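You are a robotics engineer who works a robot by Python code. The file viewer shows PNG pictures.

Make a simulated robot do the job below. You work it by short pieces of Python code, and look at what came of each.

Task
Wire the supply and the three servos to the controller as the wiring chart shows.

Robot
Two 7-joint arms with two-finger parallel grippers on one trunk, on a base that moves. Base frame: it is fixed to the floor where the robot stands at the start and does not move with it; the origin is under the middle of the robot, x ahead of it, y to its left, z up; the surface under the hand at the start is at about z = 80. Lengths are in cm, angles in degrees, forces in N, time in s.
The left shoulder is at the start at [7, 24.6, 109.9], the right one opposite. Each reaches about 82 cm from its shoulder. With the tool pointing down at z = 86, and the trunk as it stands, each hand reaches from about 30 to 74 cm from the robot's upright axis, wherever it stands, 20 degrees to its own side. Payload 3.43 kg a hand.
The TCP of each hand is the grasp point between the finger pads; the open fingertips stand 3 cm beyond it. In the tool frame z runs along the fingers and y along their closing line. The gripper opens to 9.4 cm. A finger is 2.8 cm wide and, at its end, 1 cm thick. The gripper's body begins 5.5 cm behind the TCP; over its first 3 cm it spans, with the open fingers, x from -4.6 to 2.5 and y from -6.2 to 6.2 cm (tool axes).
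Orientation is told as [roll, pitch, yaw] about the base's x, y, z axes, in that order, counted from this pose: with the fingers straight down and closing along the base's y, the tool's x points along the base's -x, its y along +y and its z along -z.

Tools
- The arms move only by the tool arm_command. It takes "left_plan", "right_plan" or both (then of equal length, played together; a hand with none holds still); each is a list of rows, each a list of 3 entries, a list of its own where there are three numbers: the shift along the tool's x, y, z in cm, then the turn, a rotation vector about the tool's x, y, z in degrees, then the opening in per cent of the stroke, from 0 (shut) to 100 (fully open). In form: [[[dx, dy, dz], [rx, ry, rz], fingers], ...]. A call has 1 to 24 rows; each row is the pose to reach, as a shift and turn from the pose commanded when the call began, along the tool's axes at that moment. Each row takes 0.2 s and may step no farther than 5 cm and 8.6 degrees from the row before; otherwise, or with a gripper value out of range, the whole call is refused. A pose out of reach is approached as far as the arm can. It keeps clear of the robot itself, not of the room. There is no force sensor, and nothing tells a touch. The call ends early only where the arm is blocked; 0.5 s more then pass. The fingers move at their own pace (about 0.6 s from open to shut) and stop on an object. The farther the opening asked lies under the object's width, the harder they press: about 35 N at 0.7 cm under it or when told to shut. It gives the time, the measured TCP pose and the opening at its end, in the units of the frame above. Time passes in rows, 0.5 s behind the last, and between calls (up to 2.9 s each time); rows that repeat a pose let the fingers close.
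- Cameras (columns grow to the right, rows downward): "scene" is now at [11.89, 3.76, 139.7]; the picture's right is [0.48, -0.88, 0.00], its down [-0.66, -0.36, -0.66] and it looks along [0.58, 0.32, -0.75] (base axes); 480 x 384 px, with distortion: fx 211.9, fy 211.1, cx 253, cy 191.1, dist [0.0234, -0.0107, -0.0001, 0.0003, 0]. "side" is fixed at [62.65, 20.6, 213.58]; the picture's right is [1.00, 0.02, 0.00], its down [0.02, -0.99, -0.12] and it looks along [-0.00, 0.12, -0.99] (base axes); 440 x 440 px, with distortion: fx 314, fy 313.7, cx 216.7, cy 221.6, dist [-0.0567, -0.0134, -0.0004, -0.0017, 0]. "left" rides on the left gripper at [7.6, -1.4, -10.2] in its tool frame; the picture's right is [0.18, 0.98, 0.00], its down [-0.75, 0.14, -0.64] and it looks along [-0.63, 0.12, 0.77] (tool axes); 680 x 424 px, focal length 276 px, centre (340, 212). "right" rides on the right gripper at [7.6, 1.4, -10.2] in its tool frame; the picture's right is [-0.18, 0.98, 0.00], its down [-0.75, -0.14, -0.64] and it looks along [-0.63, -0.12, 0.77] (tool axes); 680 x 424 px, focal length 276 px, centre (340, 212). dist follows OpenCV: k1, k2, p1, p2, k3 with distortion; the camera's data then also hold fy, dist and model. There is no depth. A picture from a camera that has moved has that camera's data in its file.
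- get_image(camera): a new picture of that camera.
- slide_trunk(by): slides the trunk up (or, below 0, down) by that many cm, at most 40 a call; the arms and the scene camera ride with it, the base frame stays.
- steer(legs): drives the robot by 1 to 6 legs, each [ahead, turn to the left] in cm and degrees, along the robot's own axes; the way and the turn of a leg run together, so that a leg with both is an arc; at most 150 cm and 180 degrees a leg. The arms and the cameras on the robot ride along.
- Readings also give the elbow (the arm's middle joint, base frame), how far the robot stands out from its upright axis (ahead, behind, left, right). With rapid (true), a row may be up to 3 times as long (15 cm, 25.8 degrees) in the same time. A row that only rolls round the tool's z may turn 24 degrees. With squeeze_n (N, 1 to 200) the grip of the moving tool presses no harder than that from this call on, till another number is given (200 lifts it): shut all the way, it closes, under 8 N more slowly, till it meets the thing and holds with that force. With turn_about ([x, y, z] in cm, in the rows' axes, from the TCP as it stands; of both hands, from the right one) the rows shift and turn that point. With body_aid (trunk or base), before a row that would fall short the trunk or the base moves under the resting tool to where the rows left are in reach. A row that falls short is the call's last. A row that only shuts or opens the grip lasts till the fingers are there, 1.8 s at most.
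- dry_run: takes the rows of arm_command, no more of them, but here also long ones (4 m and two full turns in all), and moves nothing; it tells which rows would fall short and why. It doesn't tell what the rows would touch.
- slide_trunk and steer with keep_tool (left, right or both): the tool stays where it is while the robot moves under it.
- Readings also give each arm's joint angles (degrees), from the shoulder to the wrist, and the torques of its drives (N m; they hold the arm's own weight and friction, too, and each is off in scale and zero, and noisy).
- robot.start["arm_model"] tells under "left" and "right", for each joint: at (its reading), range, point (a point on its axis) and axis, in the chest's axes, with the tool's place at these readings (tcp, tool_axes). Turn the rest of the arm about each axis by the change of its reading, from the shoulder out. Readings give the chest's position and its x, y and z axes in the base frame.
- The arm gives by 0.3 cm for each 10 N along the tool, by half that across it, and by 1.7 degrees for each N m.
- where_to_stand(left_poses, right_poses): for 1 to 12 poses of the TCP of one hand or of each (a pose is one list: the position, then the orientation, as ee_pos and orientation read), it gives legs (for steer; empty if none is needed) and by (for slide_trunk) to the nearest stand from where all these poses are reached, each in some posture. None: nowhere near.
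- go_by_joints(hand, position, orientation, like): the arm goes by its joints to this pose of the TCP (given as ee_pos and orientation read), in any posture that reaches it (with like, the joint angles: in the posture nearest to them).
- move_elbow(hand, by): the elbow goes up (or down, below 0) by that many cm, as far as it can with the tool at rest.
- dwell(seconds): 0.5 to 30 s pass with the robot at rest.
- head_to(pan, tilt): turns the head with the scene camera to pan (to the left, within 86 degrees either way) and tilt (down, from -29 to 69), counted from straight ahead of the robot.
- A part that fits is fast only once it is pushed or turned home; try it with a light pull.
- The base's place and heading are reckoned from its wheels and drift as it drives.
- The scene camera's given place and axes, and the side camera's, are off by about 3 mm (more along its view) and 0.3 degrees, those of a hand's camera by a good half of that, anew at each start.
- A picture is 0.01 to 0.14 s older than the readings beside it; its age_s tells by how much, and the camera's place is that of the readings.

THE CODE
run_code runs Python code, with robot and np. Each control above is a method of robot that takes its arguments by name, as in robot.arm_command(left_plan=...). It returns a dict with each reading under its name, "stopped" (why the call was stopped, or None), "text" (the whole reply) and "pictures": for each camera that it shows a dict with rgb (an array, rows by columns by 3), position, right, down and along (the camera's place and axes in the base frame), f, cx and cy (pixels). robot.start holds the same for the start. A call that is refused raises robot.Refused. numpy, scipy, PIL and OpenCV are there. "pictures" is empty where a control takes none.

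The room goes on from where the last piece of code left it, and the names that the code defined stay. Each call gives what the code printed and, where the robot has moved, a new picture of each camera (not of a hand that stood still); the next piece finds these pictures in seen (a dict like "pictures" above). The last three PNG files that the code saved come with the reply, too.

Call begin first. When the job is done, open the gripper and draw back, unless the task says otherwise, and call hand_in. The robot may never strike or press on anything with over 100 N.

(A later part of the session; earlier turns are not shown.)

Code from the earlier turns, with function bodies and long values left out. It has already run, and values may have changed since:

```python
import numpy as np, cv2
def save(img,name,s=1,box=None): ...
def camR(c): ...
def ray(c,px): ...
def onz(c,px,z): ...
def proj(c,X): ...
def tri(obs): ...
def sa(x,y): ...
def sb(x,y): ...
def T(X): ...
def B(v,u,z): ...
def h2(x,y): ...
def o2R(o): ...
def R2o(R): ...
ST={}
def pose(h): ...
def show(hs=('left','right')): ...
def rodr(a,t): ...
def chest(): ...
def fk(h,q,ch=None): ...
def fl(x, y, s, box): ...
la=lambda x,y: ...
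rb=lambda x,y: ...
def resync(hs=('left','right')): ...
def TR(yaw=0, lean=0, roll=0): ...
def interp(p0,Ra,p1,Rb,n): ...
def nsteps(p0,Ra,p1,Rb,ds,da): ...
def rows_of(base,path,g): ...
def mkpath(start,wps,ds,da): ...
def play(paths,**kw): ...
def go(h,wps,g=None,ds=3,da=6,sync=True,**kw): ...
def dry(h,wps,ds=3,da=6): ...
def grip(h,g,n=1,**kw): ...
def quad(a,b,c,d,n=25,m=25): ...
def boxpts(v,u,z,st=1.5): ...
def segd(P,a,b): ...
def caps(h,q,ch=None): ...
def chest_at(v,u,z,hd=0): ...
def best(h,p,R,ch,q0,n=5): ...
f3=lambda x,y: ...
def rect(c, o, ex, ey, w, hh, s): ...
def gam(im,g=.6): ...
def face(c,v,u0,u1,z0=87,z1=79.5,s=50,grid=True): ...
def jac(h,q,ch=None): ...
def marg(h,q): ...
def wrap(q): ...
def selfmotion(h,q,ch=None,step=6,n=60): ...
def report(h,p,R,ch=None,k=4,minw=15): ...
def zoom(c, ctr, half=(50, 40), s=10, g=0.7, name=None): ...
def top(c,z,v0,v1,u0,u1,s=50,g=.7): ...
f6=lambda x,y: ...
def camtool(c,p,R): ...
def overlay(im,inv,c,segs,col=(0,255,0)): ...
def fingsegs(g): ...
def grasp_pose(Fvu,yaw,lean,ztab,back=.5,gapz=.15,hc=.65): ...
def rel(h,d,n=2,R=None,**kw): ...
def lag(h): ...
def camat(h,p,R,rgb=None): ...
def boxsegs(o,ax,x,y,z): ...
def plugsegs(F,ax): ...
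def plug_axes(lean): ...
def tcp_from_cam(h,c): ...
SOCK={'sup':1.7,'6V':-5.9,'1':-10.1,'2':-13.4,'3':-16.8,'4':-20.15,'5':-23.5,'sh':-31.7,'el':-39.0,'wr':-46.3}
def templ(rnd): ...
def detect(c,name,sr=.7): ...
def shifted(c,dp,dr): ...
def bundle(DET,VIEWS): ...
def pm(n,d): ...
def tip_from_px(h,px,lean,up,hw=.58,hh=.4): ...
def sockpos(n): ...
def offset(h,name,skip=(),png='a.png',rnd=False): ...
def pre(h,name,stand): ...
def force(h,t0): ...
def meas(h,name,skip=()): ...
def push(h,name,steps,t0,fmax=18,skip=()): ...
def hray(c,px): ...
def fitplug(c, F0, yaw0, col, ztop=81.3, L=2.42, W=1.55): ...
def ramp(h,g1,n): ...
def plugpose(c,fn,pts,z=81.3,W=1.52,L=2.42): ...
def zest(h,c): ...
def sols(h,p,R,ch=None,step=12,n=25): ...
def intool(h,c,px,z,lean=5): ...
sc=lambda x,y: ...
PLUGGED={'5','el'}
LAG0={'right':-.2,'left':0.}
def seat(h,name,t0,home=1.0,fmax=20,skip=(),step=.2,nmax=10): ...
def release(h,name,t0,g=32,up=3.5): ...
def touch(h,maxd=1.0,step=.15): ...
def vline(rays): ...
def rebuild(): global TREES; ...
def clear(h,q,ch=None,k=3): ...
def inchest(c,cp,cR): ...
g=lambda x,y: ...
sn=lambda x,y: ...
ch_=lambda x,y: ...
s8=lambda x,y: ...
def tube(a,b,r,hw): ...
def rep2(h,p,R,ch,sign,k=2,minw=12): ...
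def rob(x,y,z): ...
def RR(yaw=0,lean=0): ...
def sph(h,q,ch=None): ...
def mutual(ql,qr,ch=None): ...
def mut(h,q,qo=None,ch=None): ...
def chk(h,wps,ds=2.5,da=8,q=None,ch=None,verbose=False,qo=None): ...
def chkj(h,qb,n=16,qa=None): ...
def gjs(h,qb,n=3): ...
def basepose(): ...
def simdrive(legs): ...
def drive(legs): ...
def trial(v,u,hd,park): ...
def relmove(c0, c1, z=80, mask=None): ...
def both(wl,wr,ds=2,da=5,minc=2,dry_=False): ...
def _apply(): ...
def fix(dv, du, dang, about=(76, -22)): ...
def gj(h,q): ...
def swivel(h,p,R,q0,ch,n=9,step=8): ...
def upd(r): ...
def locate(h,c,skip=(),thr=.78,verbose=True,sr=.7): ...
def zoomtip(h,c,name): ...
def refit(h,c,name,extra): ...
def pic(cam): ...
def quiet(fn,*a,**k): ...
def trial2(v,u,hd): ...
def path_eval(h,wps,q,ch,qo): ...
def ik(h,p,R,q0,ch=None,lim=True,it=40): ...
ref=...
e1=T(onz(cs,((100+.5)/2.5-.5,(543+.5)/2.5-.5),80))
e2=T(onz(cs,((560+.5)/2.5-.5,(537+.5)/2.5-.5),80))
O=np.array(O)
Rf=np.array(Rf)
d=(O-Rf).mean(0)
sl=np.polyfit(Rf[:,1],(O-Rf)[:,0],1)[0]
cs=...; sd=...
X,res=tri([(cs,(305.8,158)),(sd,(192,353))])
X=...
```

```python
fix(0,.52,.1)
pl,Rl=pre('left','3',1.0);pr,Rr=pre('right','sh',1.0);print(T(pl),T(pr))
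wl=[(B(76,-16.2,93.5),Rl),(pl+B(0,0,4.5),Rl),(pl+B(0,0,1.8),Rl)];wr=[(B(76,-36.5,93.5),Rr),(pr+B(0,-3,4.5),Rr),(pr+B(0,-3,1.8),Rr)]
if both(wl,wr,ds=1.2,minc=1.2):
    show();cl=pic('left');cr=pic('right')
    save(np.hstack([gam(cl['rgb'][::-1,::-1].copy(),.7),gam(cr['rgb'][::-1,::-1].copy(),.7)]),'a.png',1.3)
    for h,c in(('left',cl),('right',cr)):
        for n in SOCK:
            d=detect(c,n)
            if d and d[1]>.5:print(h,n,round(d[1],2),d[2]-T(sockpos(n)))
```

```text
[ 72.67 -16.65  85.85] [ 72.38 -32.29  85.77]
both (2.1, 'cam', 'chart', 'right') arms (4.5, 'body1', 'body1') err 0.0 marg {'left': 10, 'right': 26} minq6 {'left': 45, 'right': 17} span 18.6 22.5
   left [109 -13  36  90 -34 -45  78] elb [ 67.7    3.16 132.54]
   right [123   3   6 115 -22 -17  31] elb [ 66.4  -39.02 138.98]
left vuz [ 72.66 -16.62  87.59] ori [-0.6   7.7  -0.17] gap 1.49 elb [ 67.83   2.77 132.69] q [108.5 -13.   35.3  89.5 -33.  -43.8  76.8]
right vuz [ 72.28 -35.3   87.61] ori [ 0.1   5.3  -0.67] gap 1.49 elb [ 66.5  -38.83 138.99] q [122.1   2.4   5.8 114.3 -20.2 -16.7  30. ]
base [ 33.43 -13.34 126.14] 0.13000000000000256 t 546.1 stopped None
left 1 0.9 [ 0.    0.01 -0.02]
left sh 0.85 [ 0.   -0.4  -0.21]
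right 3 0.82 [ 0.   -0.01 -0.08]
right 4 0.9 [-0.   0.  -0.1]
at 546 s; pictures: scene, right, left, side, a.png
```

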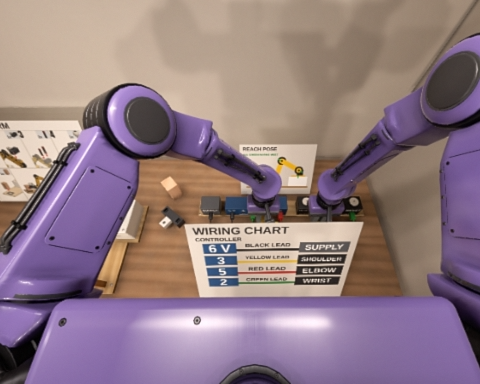

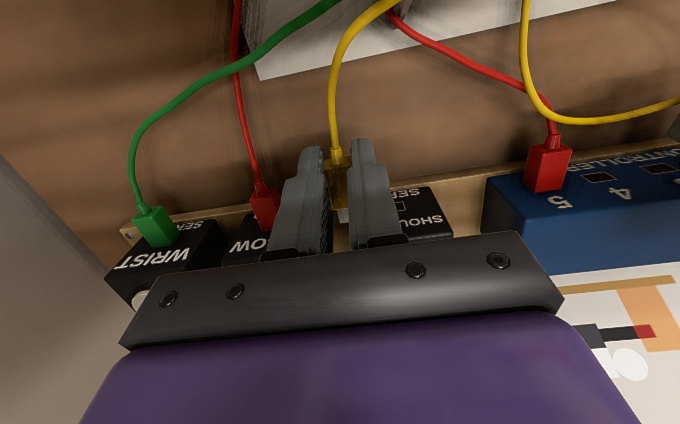

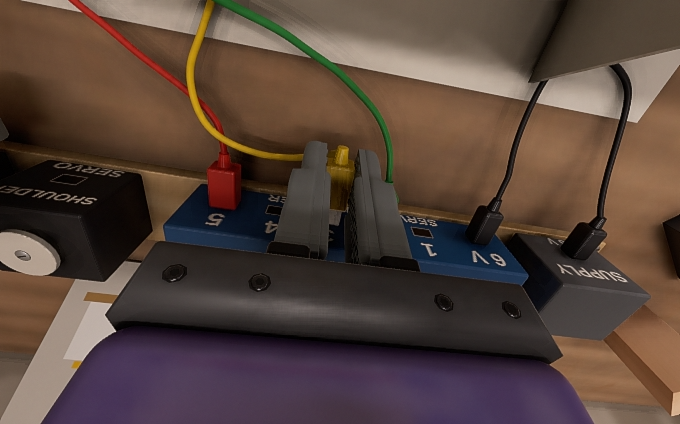

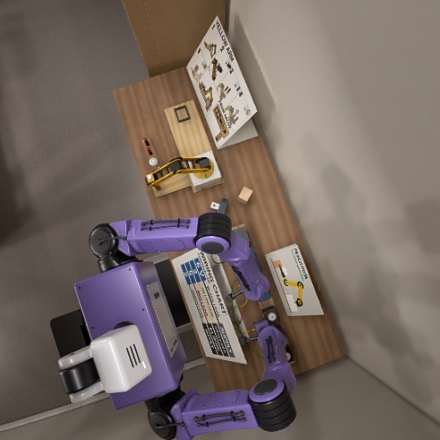

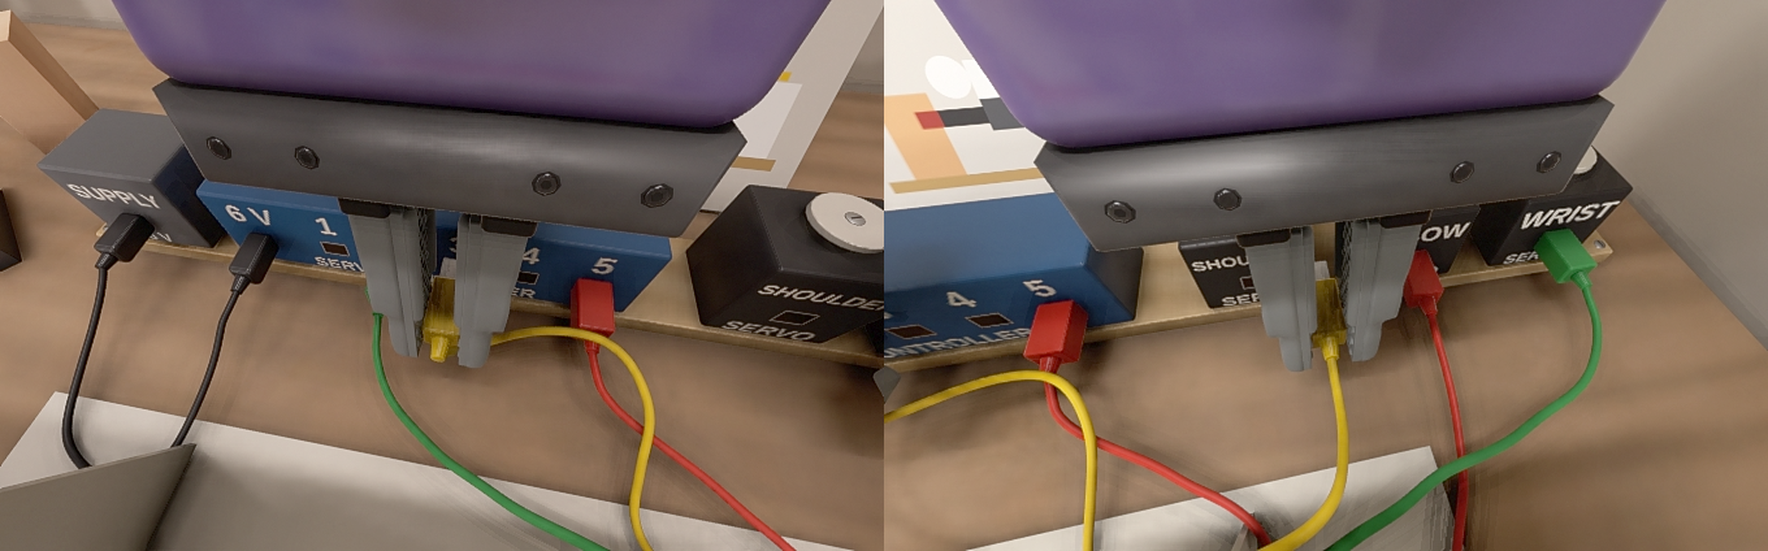

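```python
pl,Rl=pre('left','3',.8)
if both([(pl,Rl)],[(pr+B(0,-1.8,1.8),Rr)],ds=.7,minc=1.2):
    el,cl=offset('left','3',png='a.png');print(zest('left',cl));show(['left'])
    save(gam(cl['rgb'][::-1,::-1].copy(),.7),'b.png',1.6)
```

```text
both (3.4, 'cam', 'chart', 'right') arms (3.5, 'body1', 'body1') err 0.01 marg {'left': 9, 'right': 24} minq6 {'left': 43, 'right': 17} span 17.5 18.3
   left [106 -14  34  87 -34 -43  77] elb [ 67.81   2.46 131.24]
   right [122   1   7 114 -20 -17  31] elb [ 66.51 -37.95 138.99]
used {'1': 0.91, 'sh': 0.88} shift [ 0.11  0.04 -0.11] [-0.06  0.01  0.14] res 0.31
tip-socket (v,u,z) [-0.72  0.02 -0.07] plug yaw,pitch,roll [-0.29  0.18 -0.16] lag [ 0.03 -0.04  0.04]
[85.89 85.89 85.86]
left vuz [ 72.9  -16.69  85.89] ori [ 0.    7.4  -0.67] gap 1.49 elb [ 67.77   2.39 131.24] q [105.9 -14.6  33.6  86.9 -33.7 -43.1  76.2]
base [ 33.43 -13.34 126.14] 0.13000000000000256 t 547.7 stopped None
at 548 s; pictures: scene, right, left, side, a.png, b.png
```

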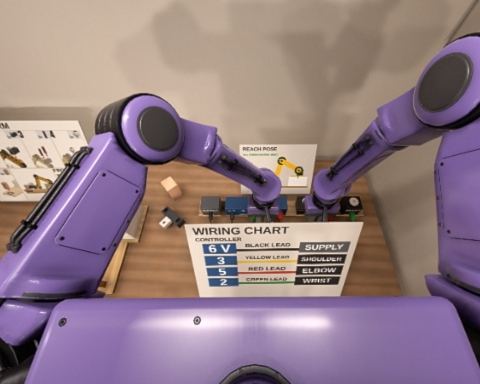

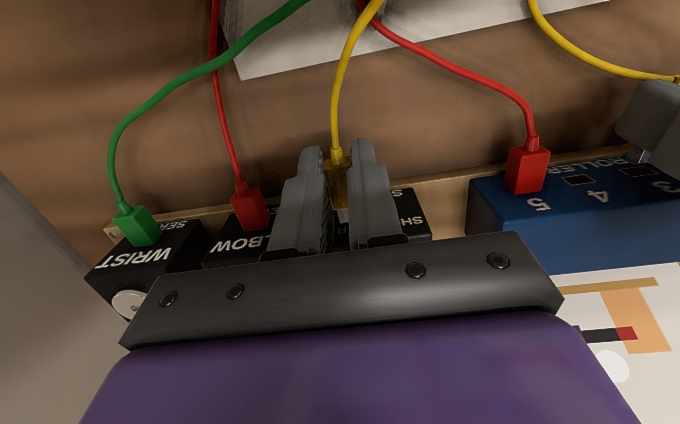

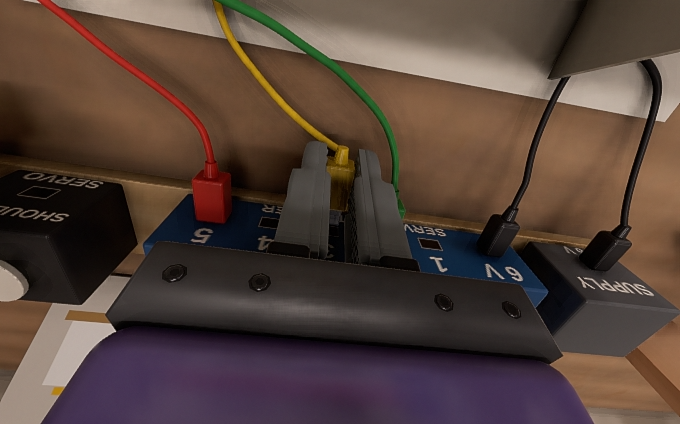

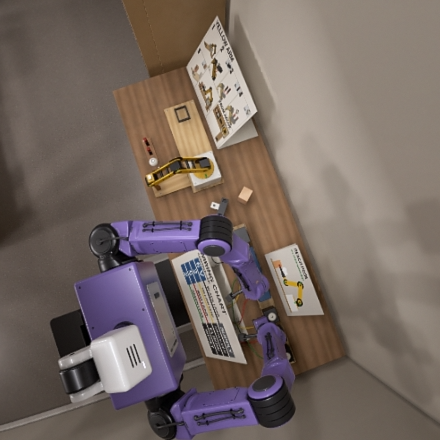

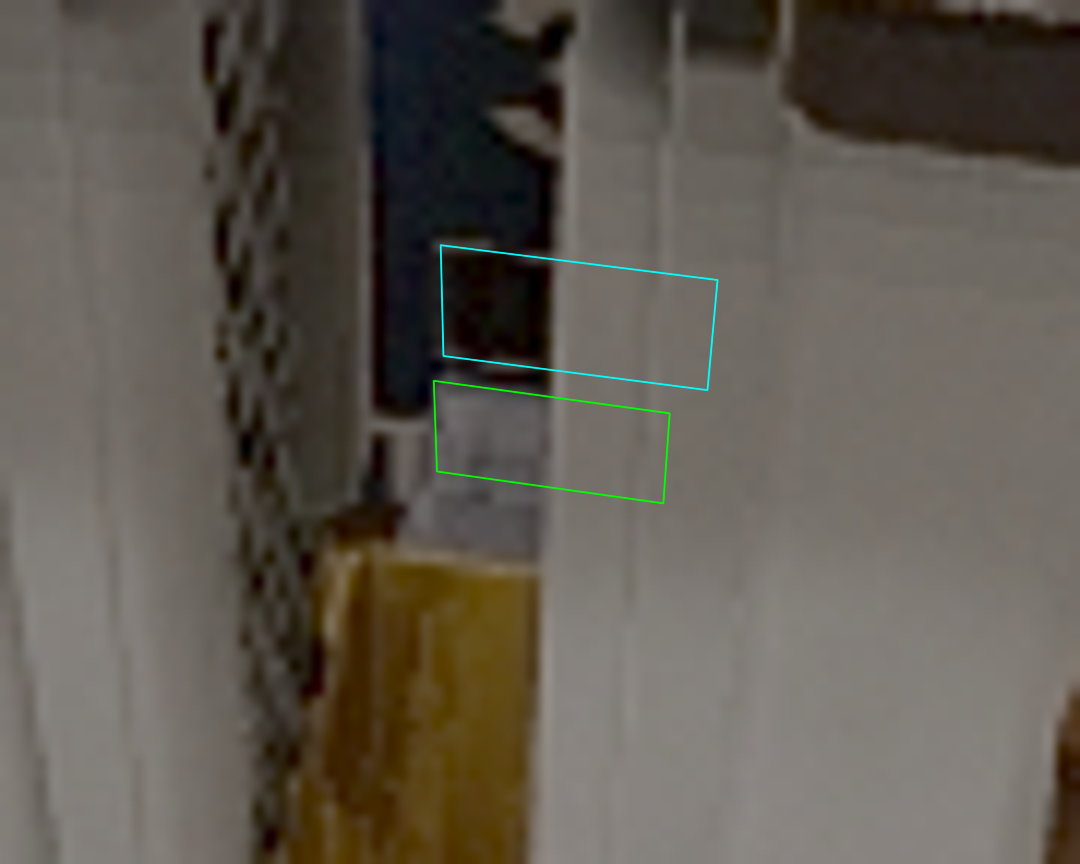

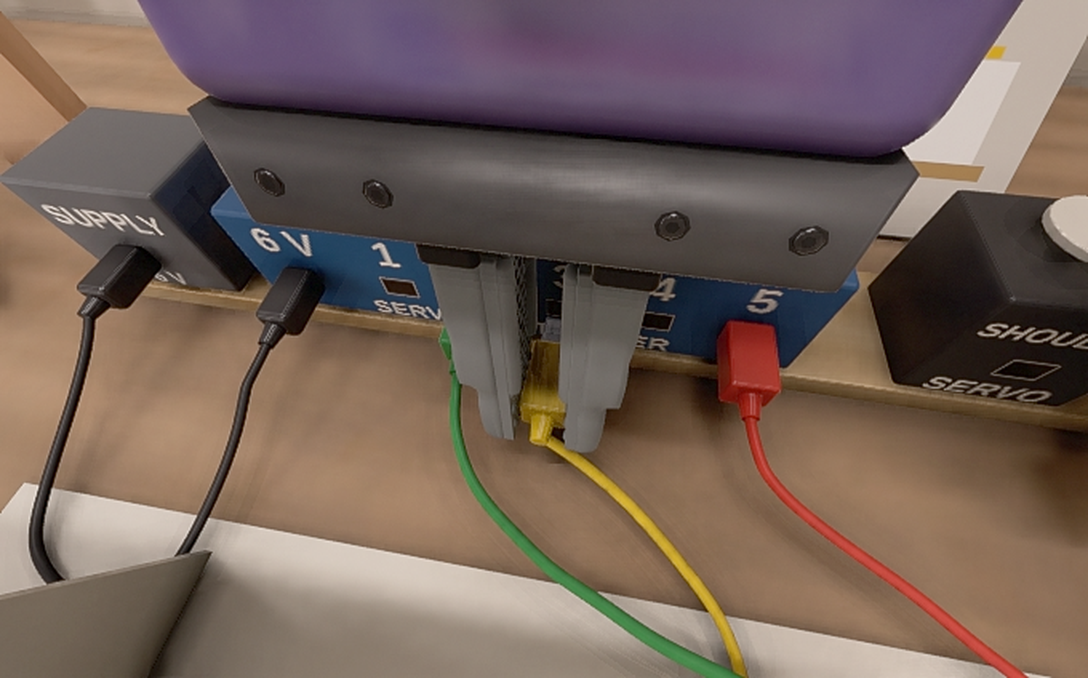

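```python
rel('left',(-.28-el[0],-el[1]-.02,.06-el[2]),n=3)
el,cl=offset('left','3',png='a.png')
LAG0['left']=lag('left')[0][0];tq0=np.array(ST['left_joint torques'])
if abs(el[1])<.09 and abs(el[2]-.06)<.12: push('left','3',[.25,.25,.25],tq0,9)
```

```text
used {'1': 0.89, 'sh': 0.85} shift [ 0.19  0.01 -0.14] [-0.04  0.01  0.12] res 0.28
tip-socket (v,u,z) [-0.29  0.01  0.12] plug yaw,pitch,roll [-0.26  0.09 -0.21] lag [-0.12  0.01  0.09]
step 0.25 e [-0.02 -0.    0.1 ] lag [0.04 0.01 0.05] [-0.49 -0.3   0.41] F [ 0.32 -0.18 -0.83] gap 1.49
step 0.25 e [0.13 0.01 0.01] lag [-0.17 -0.05  0.05] [-0.4  0.1  0.4] F [ 1.89 -0.4   2.39] gap 1.49
step 0.25 e [0.28 0.02 0.01] lag [-0.2  -0.08  0.12] [-0.4  0.2  0.4] F [ 3.79 -0.36  2.77] gap 1.49
at 551 s; pictures: scene, left, side, a.png
```

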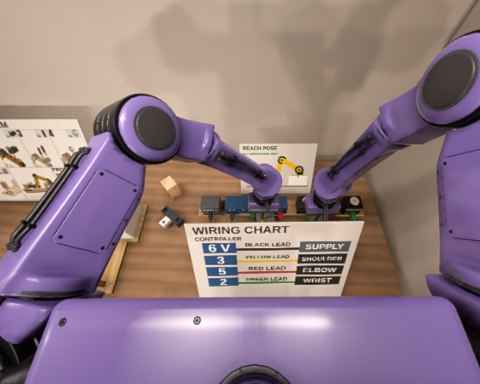

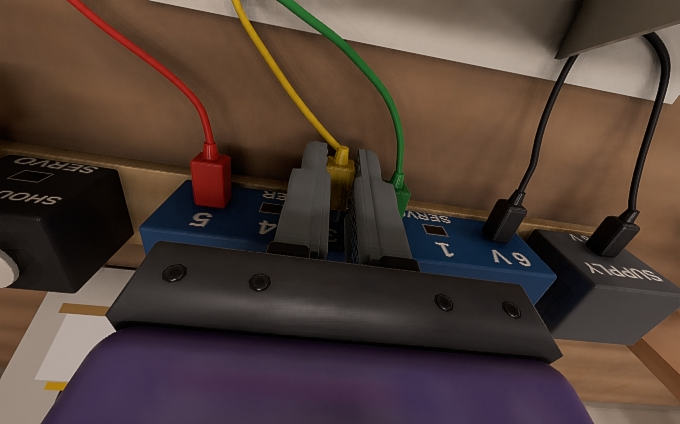

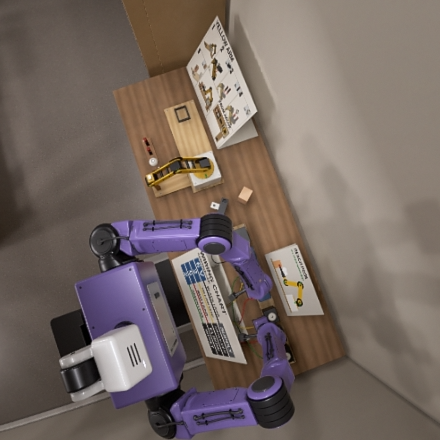

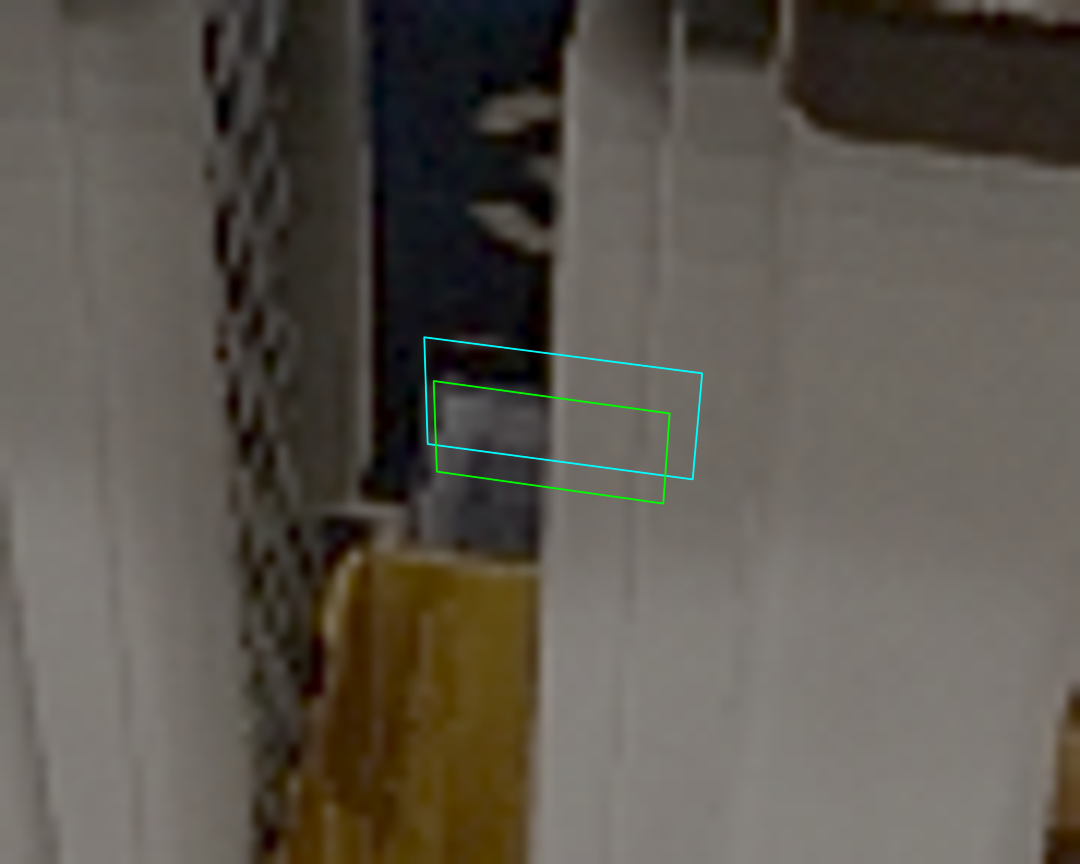

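```python
rel('left',(0,0,-.08),n=1)
ok=seat('left','3',tq0,home=.95,fmax=18);print(ok)
cl=pic('left');zoom(cl,(340,185),(60,50),10,name='a.png',g=.5)
```

```text
e [ 0.5  -0.    0.01] lag [-0.15  0.04  0.01] F [ 3.78 -1.98 -0.05]
e [ 0.58 -0.    0.  ] lag [-0.35 -0.18  0.05] F [ 6.24 -2.52  0.51]
e [ 0.69 -0.01  0.01] lag [-0.38  0.01  0.03] F [ 9.35 -3.02 -0.14]
e [ 0.76 -0.    0.  ] lag [-0.52  0.04  0.02] F [10.73 -1.54 -0.18]
e [ 1.02 -0.02  0.01] lag [-0.36 -0.02  0.16] F [ 9.31 -2.66 -1.01]
e [ 1.03 -0.12  0.16] lag [-0.56  0.03  0.09] F [10.3  -2.77 -0.28]
e [ 1.16 -0.02  0.  ] lag [-0.75  0.02  0.09] F [13.58 -3.35 -0.37]
e [ 1.17 -0.02  0.  ] lag [-0.93  0.02  0.1 ] F [17.5  -3.82 -1.41]
e [ 1.17 -0.02  0.  ] lag [-1.13  0.02  0.11] F [20.61 -4.02 -0.88]
True
at 557 s; pictures: scene, right, left, side, a.png
```

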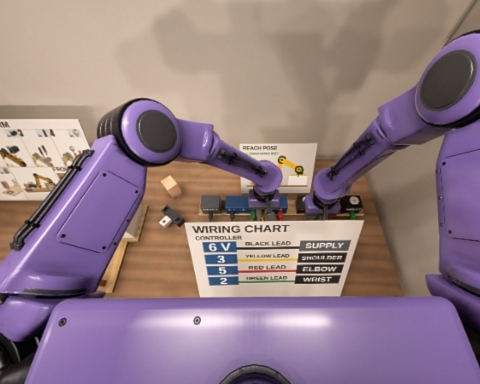

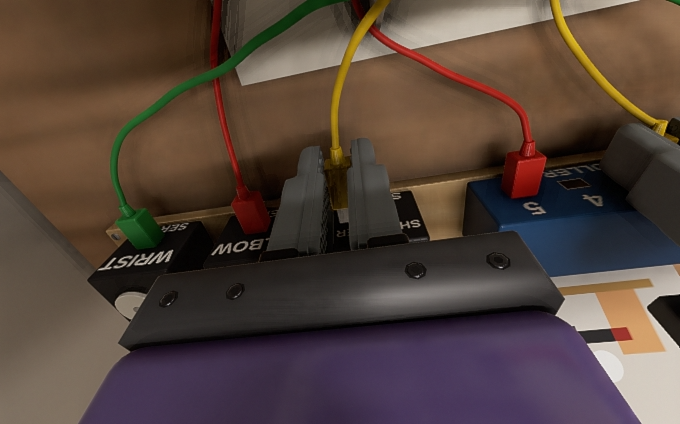

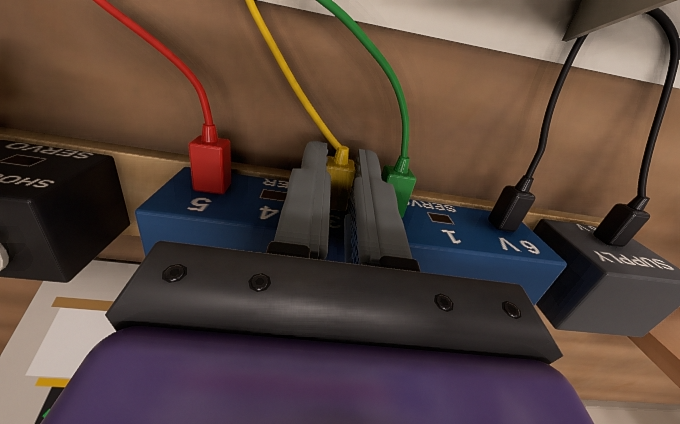

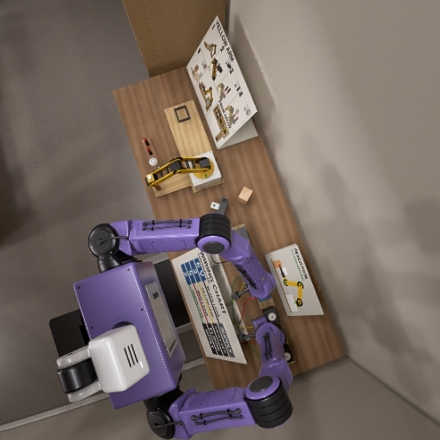

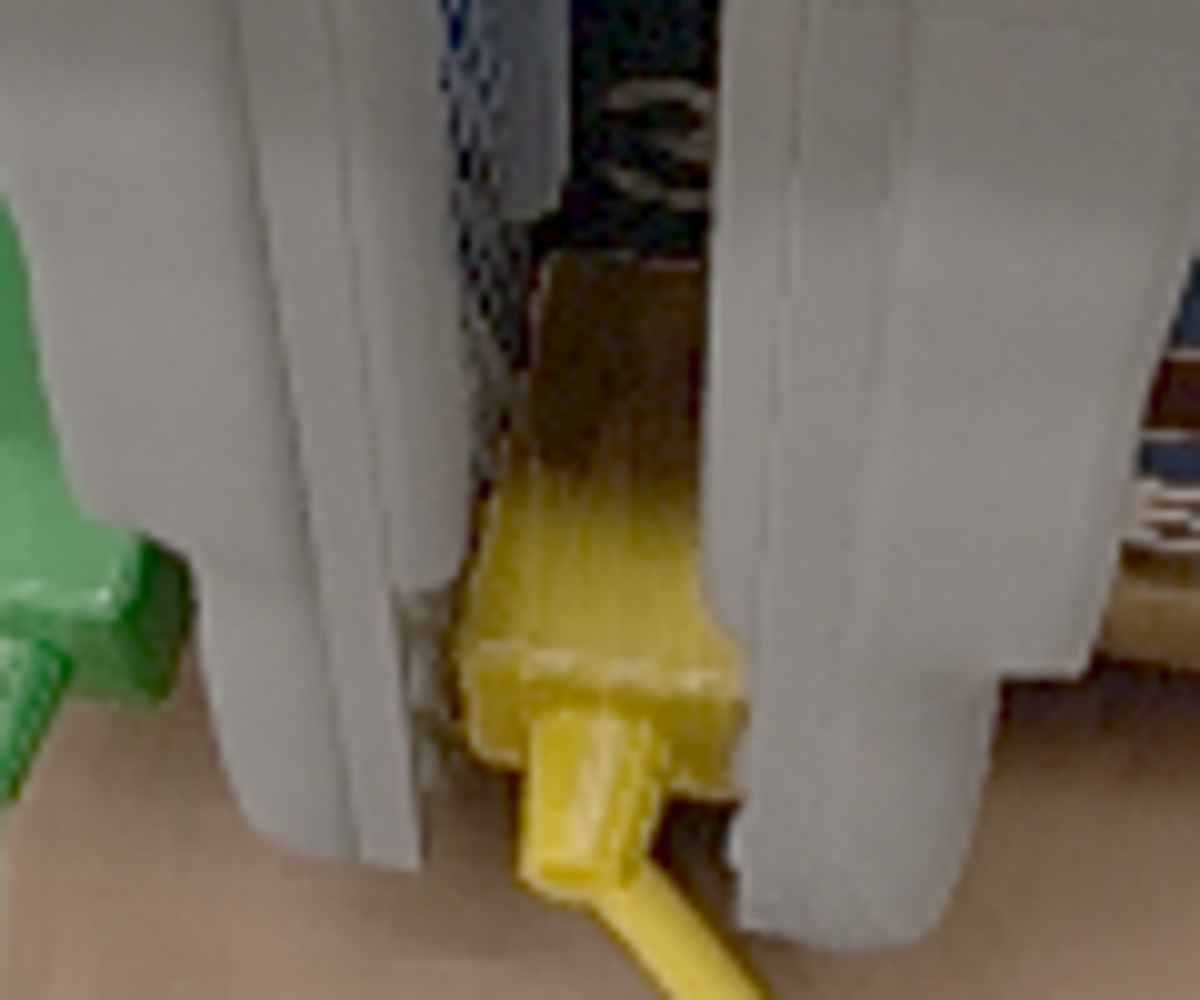

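```python
release('left','3',tq0,g=23,up=4)
w=[(B(75,-13,92),Rl)]
c,q=chk('left',w)
if c>1.5:go('left',w,ds=1.5)
pr,Rr=pre('right','sh',.8)
w=[(pr+B(0,0,1),Rr),(pr,Rr)]
c,q=chk('right',w)
if c>1.5:
    go('right',w,ds=.7);er,cr=offset('right','sh',png='a.png');print(zest('right',cr))
    cl=pic('left');save(np.hstack([gam(cl['rgb'][::-1,::-1].copy(),.7),gam(cr['rgb'][::-1,::-1].copy(),.7)]),'b.png',1.3)
```

```text
step -1.253627854109314 e [ 1.17 -0.01  0.01] lag [0.08 0.02 0.07] [-0.69 -0.01  0.44] F [ 1.66 -2.51  0.8 ] gap 1.49
step 0.5 e [ 1.17 -0.01 -0.  ] lag [-0.41  0.02  0.07] [-0.6   0.1   0.32] F [ 6.72 -3.27 -0.05] gap 1.49
step -0.3 e [ 1.17 -0.01  0.  ] lag [-0.11  0.03  0.07] [-0.4 -0.   0.2] F [ 3.4  -1.58 -0.2 ] gap 1.49
chk left (4.1, 'cam', 'chart') arms (5.6, 'body1', 'body2') err 0.0 marg 15 minq6 49 q [115  -5  37  95 -32 -49  75] elb [ 67.73   7.06 135.91]
chk right (3.5, 'body2', 'boxes') arms (6.4, 'body1', 'body2') err 0.0 marg 20 minq6 16 q [118  -3   8 111 -19 -16  33] elb [ 67.27 -36.31 137.3 ]
used {'4': 0.89} shift [0.01 0.03 0.01] [ 0.01 -0.    0.  ] res 0.01
tip-socket (v,u,z) [-0.59  0.01  0.04] plug yaw,pitch,roll [0.2  0.09 0.12] lag [ 0.23 -0.05  0.12]
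[85.89 85.8  85.85]
at 564 s; pictures: scene, right, left, side, a.png, b.png
```

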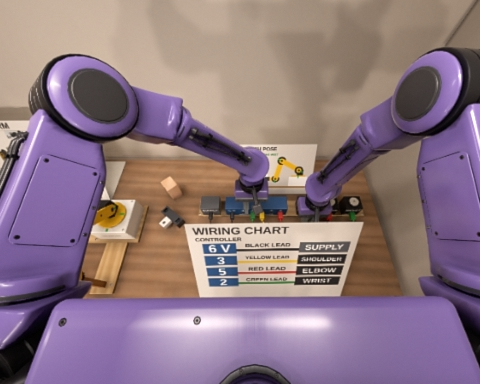

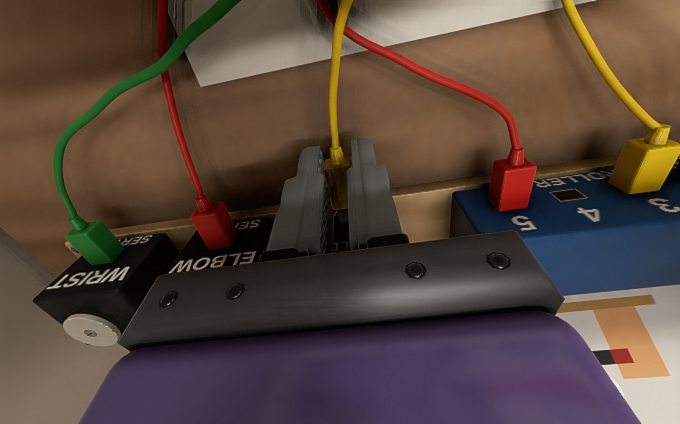

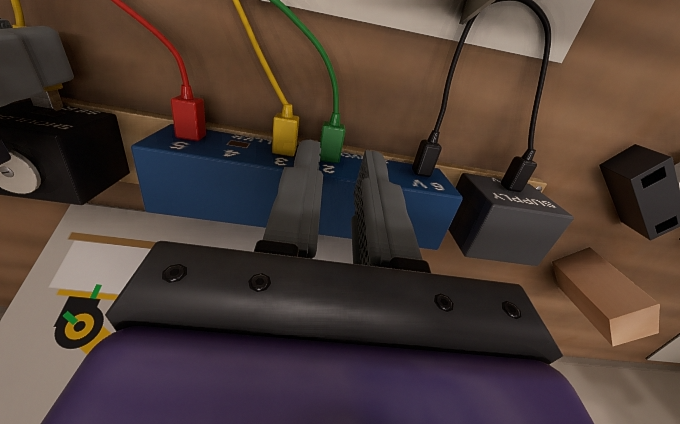

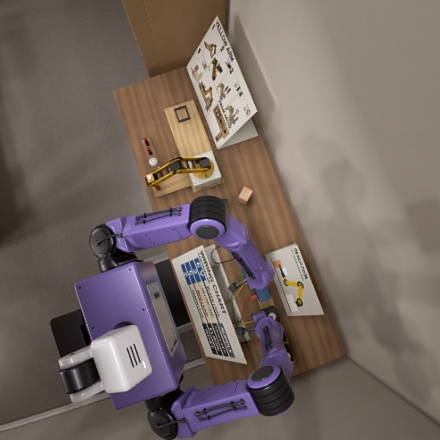

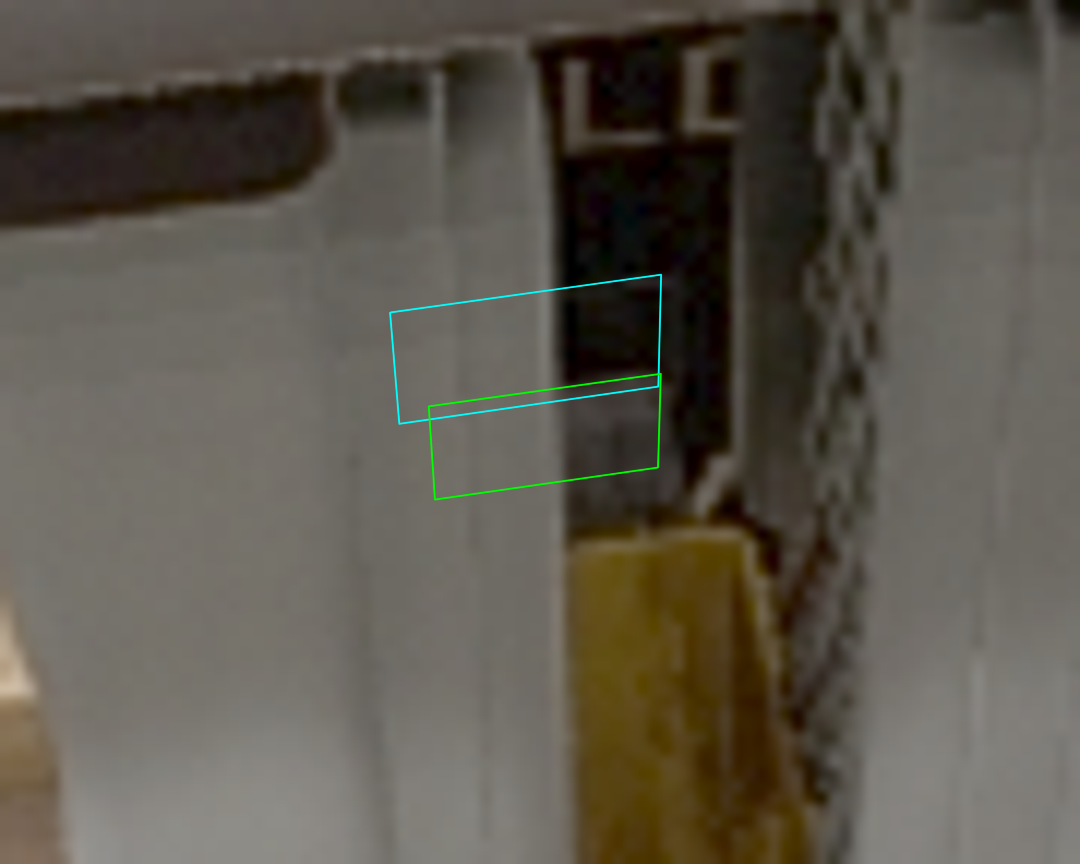

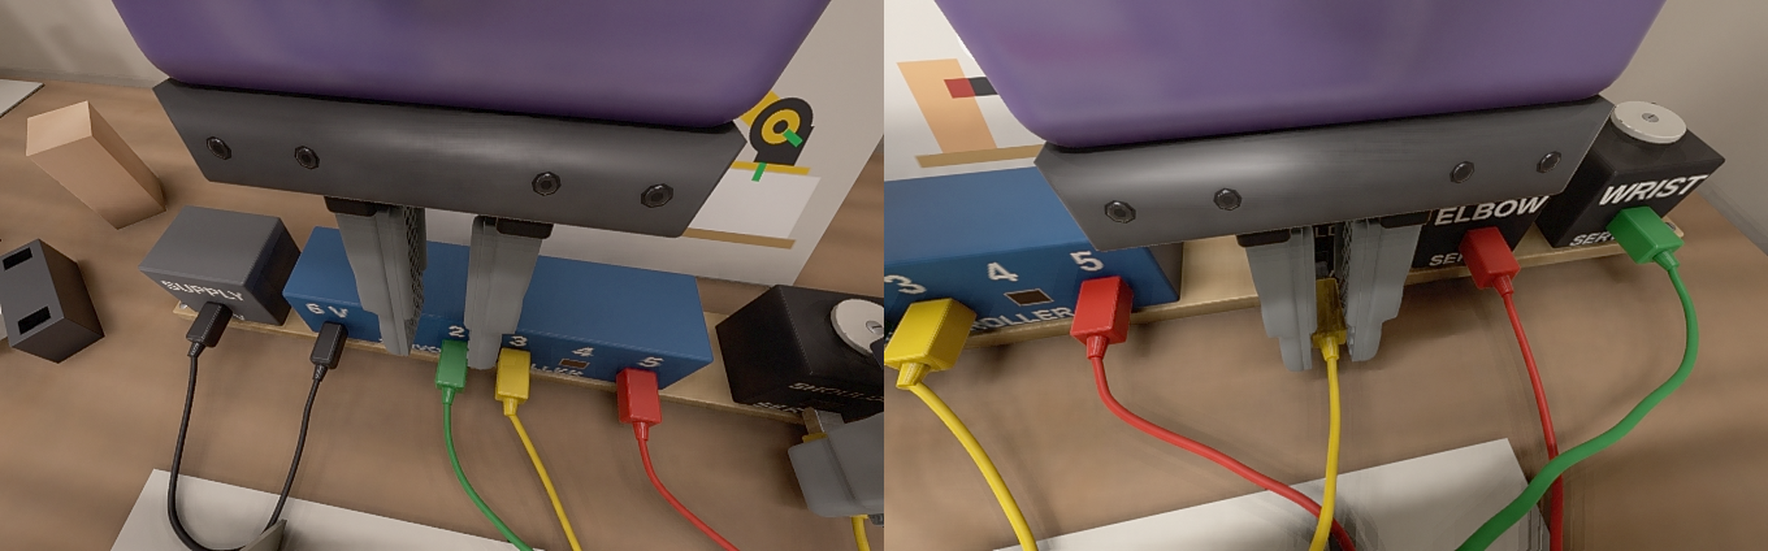

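```python
rel('right',(-.28-er[0],-er[1],.07-er[2]),n=2)
er,cr=offset('right','sh',png='a.png')
LAG0['right']=lag('right')[0][0];tq0=np.array(ST['right_joint torques'])
if abs(er[1])<.09 and abs(er[2]-.07)<.12: push('right','sh',[.25,.25,.25],tq0,9)
```

```text
used {'4': 0.88} shift [0.03 0.04 0.01] [ 0.01 -0.    0.  ] res 0.02
tip-socket (v,u,z) [-0.27  0.07  0.08] plug yaw,pitch,roll [0.12 0.03 0.16] lag [0.22 0.07 0.08]
step 0.25 e [-0.09  0.08  0.05] lag [ 0.15 -0.04  0.06] [-0.1  -0.   -0.05] F [ 1.62 -0.15  1.07] gap 1.49
step 0.25 e [0.03 0.02 0.09] lag [-0.17  0.05  0.07] [-0.1   0.1  -0.05] F [ 2.55  1.2  -1.03] gap 1.49
step 0.25 e [0.38 0.03 0.04] lag [-0.02 -0.02  0.05] [0.1  0.   0.04] F [2.98 1.29 1.33] gap 1.49
at 567 s; pictures: scene, right, side, a.png
```

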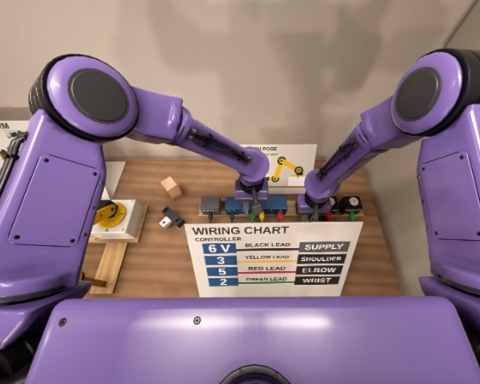

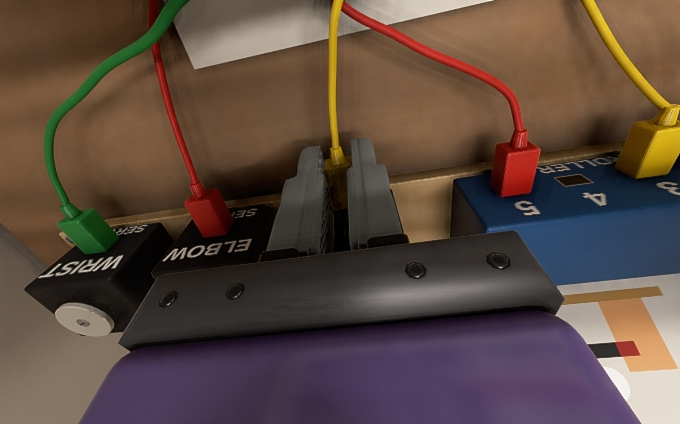

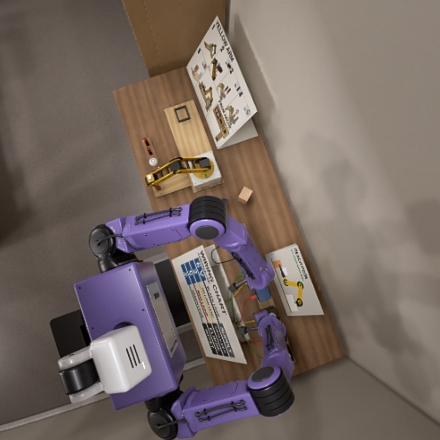

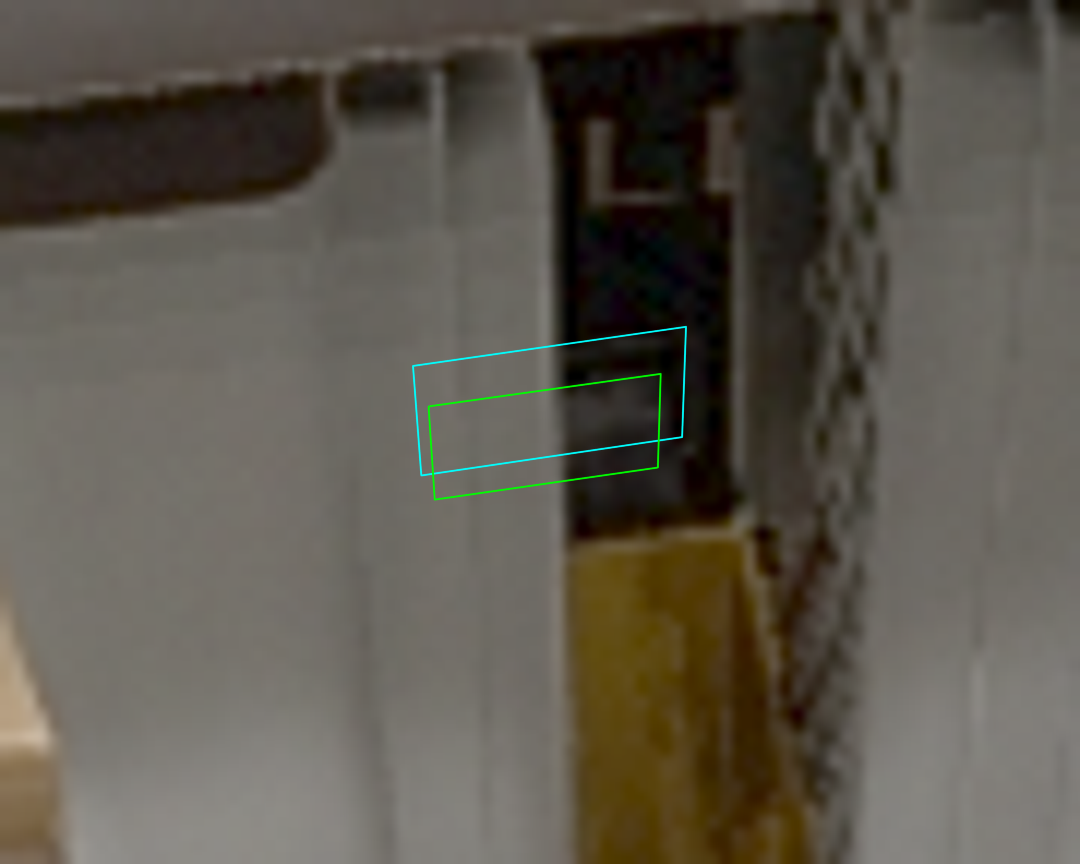

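```python
ok=seat('right','sh',tq0,home=.95,fmax=18);print(ok)
cr=pic('right');zoom(cr,(340,185),(60,50),10,name='a.png',g=.5)
```

```text
e [0.42 0.01 0.07] lag [-0.13 -0.03  0.1 ] F [5.36 0.99 1.34]
e [ 0.49 -0.04  0.14] lag [-0.16 -0.13  0.2 ] F [7.53 1.25 2.73]
e [0.6  0.04 0.07] lag [-0.26  0.   -0.01] F [9.71 1.6  4.18]
e [ 0.83 -0.    0.09] lag [-0.17 -0.02  0.05] F [8.18 1.09 4.19]
e [ 0.98 -0.02  0.11] lag [-0.37  0.01  0.11] F [7.83 1.25 4.53]
e [1.02 0.   0.08] lag [-0.55  0.02  0.12] F [13.17  1.37  3.08]
e [1.07 0.04 0.05] lag [-0.74  0.02  0.13] F [16.85  0.85  2.29]
e [1.04 0.02 0.06] lag [-0.93  0.02  0.14] F [18.96  1.54  3.25]
False
at 572 s; pictures: scene, right, side, a.png
```

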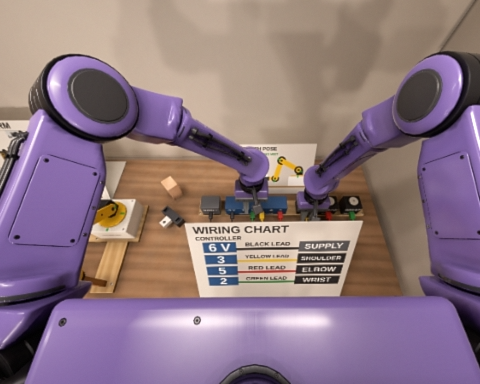

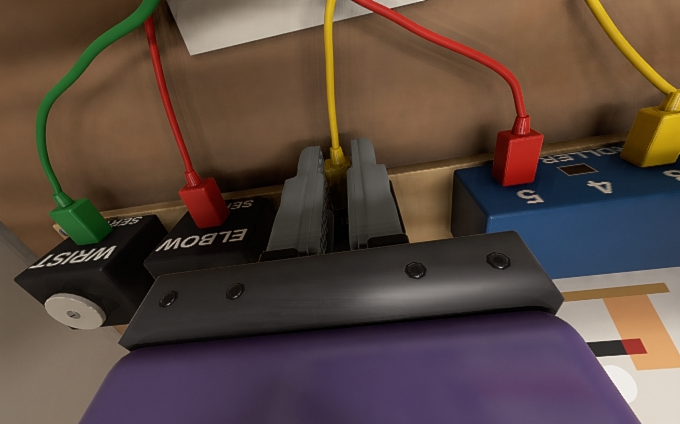

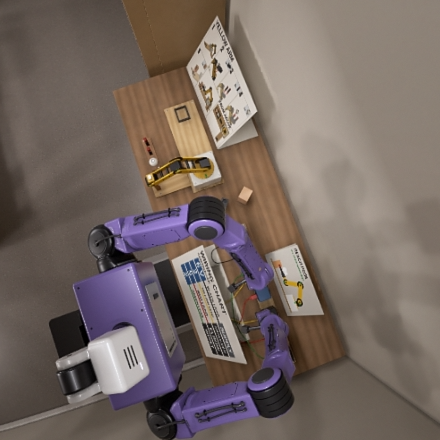

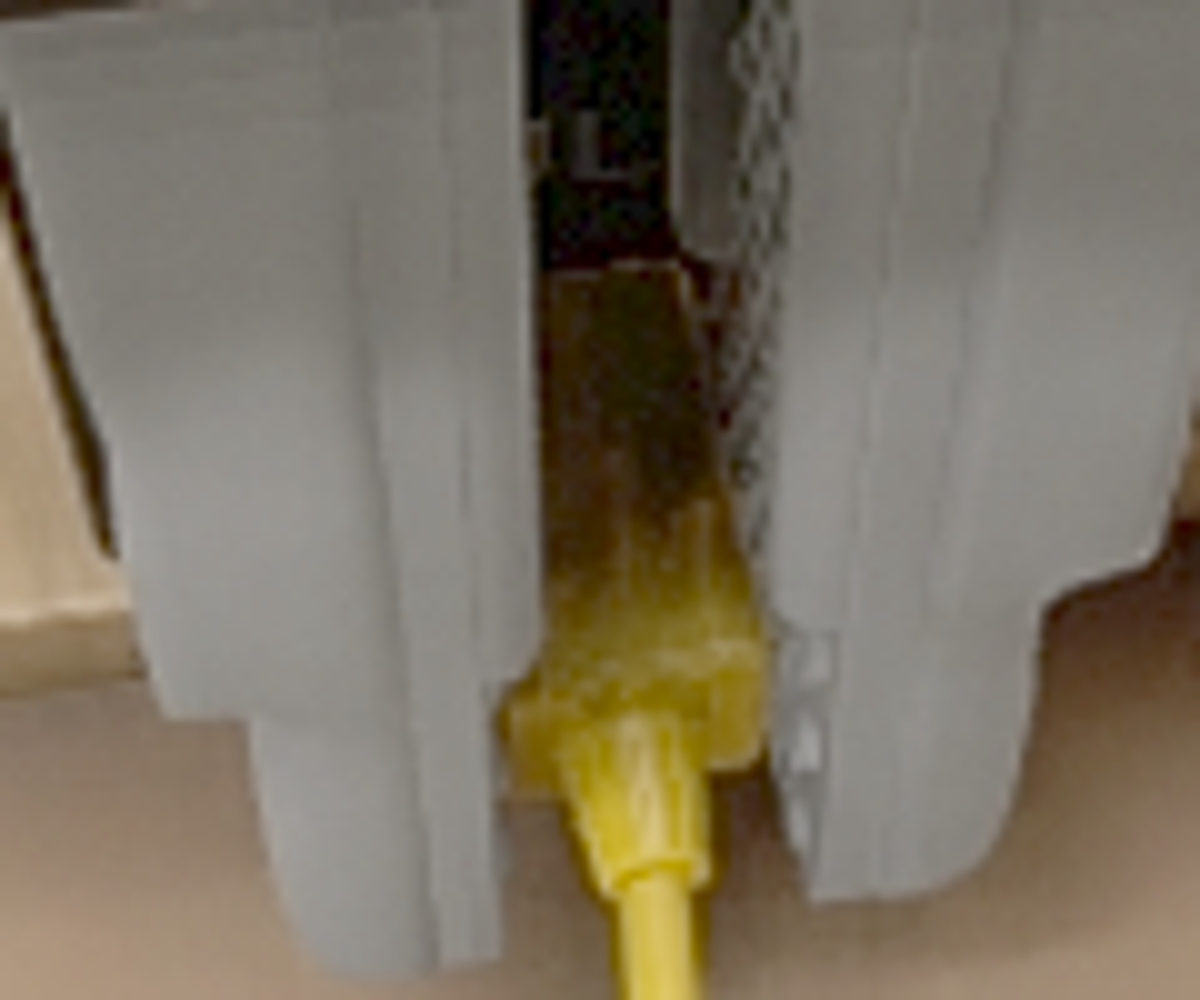

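```python
push('right','sh',[-1.2,-.25],tq0,30)
push('right','sh',[.65,-.35],tq0,30)
grip('right',32,2);rel('right',(-.3,0,4),n=4);PLUGGED.add('sh')
cl=pic('left');cr=pic('right');show()
save(np.hstack([gam(cl['rgb'][::-1,::-1].copy(),.7),gam(cr['rgb'][::-1,::-1].copy(),.7)]),'b.png',1.3)
```

```text
step -1.2 e [1.03 0.04 0.05] lag [0.22 0.03 0.09] [0.1  0.   0.04] F [0.33 1.92 3.55] gap 1.49
step -0.25 e [1.04 0.01 0.11] lag [0.46 0.02 0.08] [ 0.1  -0.3   0.04] F [-5.44  1.62  4.44] gap 1.49
step 0.65 e [ 1.02 -0.02  0.12] lag [-0.17  0.02  0.11] [-0.    0.3   0.05] F [3.66 2.02 4.26] gap 1.49
step -0.35 e [ 0.99 -0.01  0.1 ] lag [0.17 0.03 0.09] [-0.    0.    0.15] F [1.21 1.6  1.93] gap 1.49
left vuz [ 75.08 -13.14  92.09] ori [ 0.    7.7  -0.67] gap 2.17 elb [ 67.69   6.99 136.  ] q [115.   -4.9  36.8  94.7 -31.5 -48.9  73.9]
right vuz [ 73.96 -32.21  90.05] ori [-0.1   4.8  -0.57] gap 2.98 elb [ 65.49 -37.75 140.51] q [125.9   0.6   9.9 113.3 -18.6 -22.6  35.1]
base [ 33.43 -13.34 125.81] 0.13000000000000256 t 576.8 stopped None
at 577 s; pictures: scene, right, side, b.png
```

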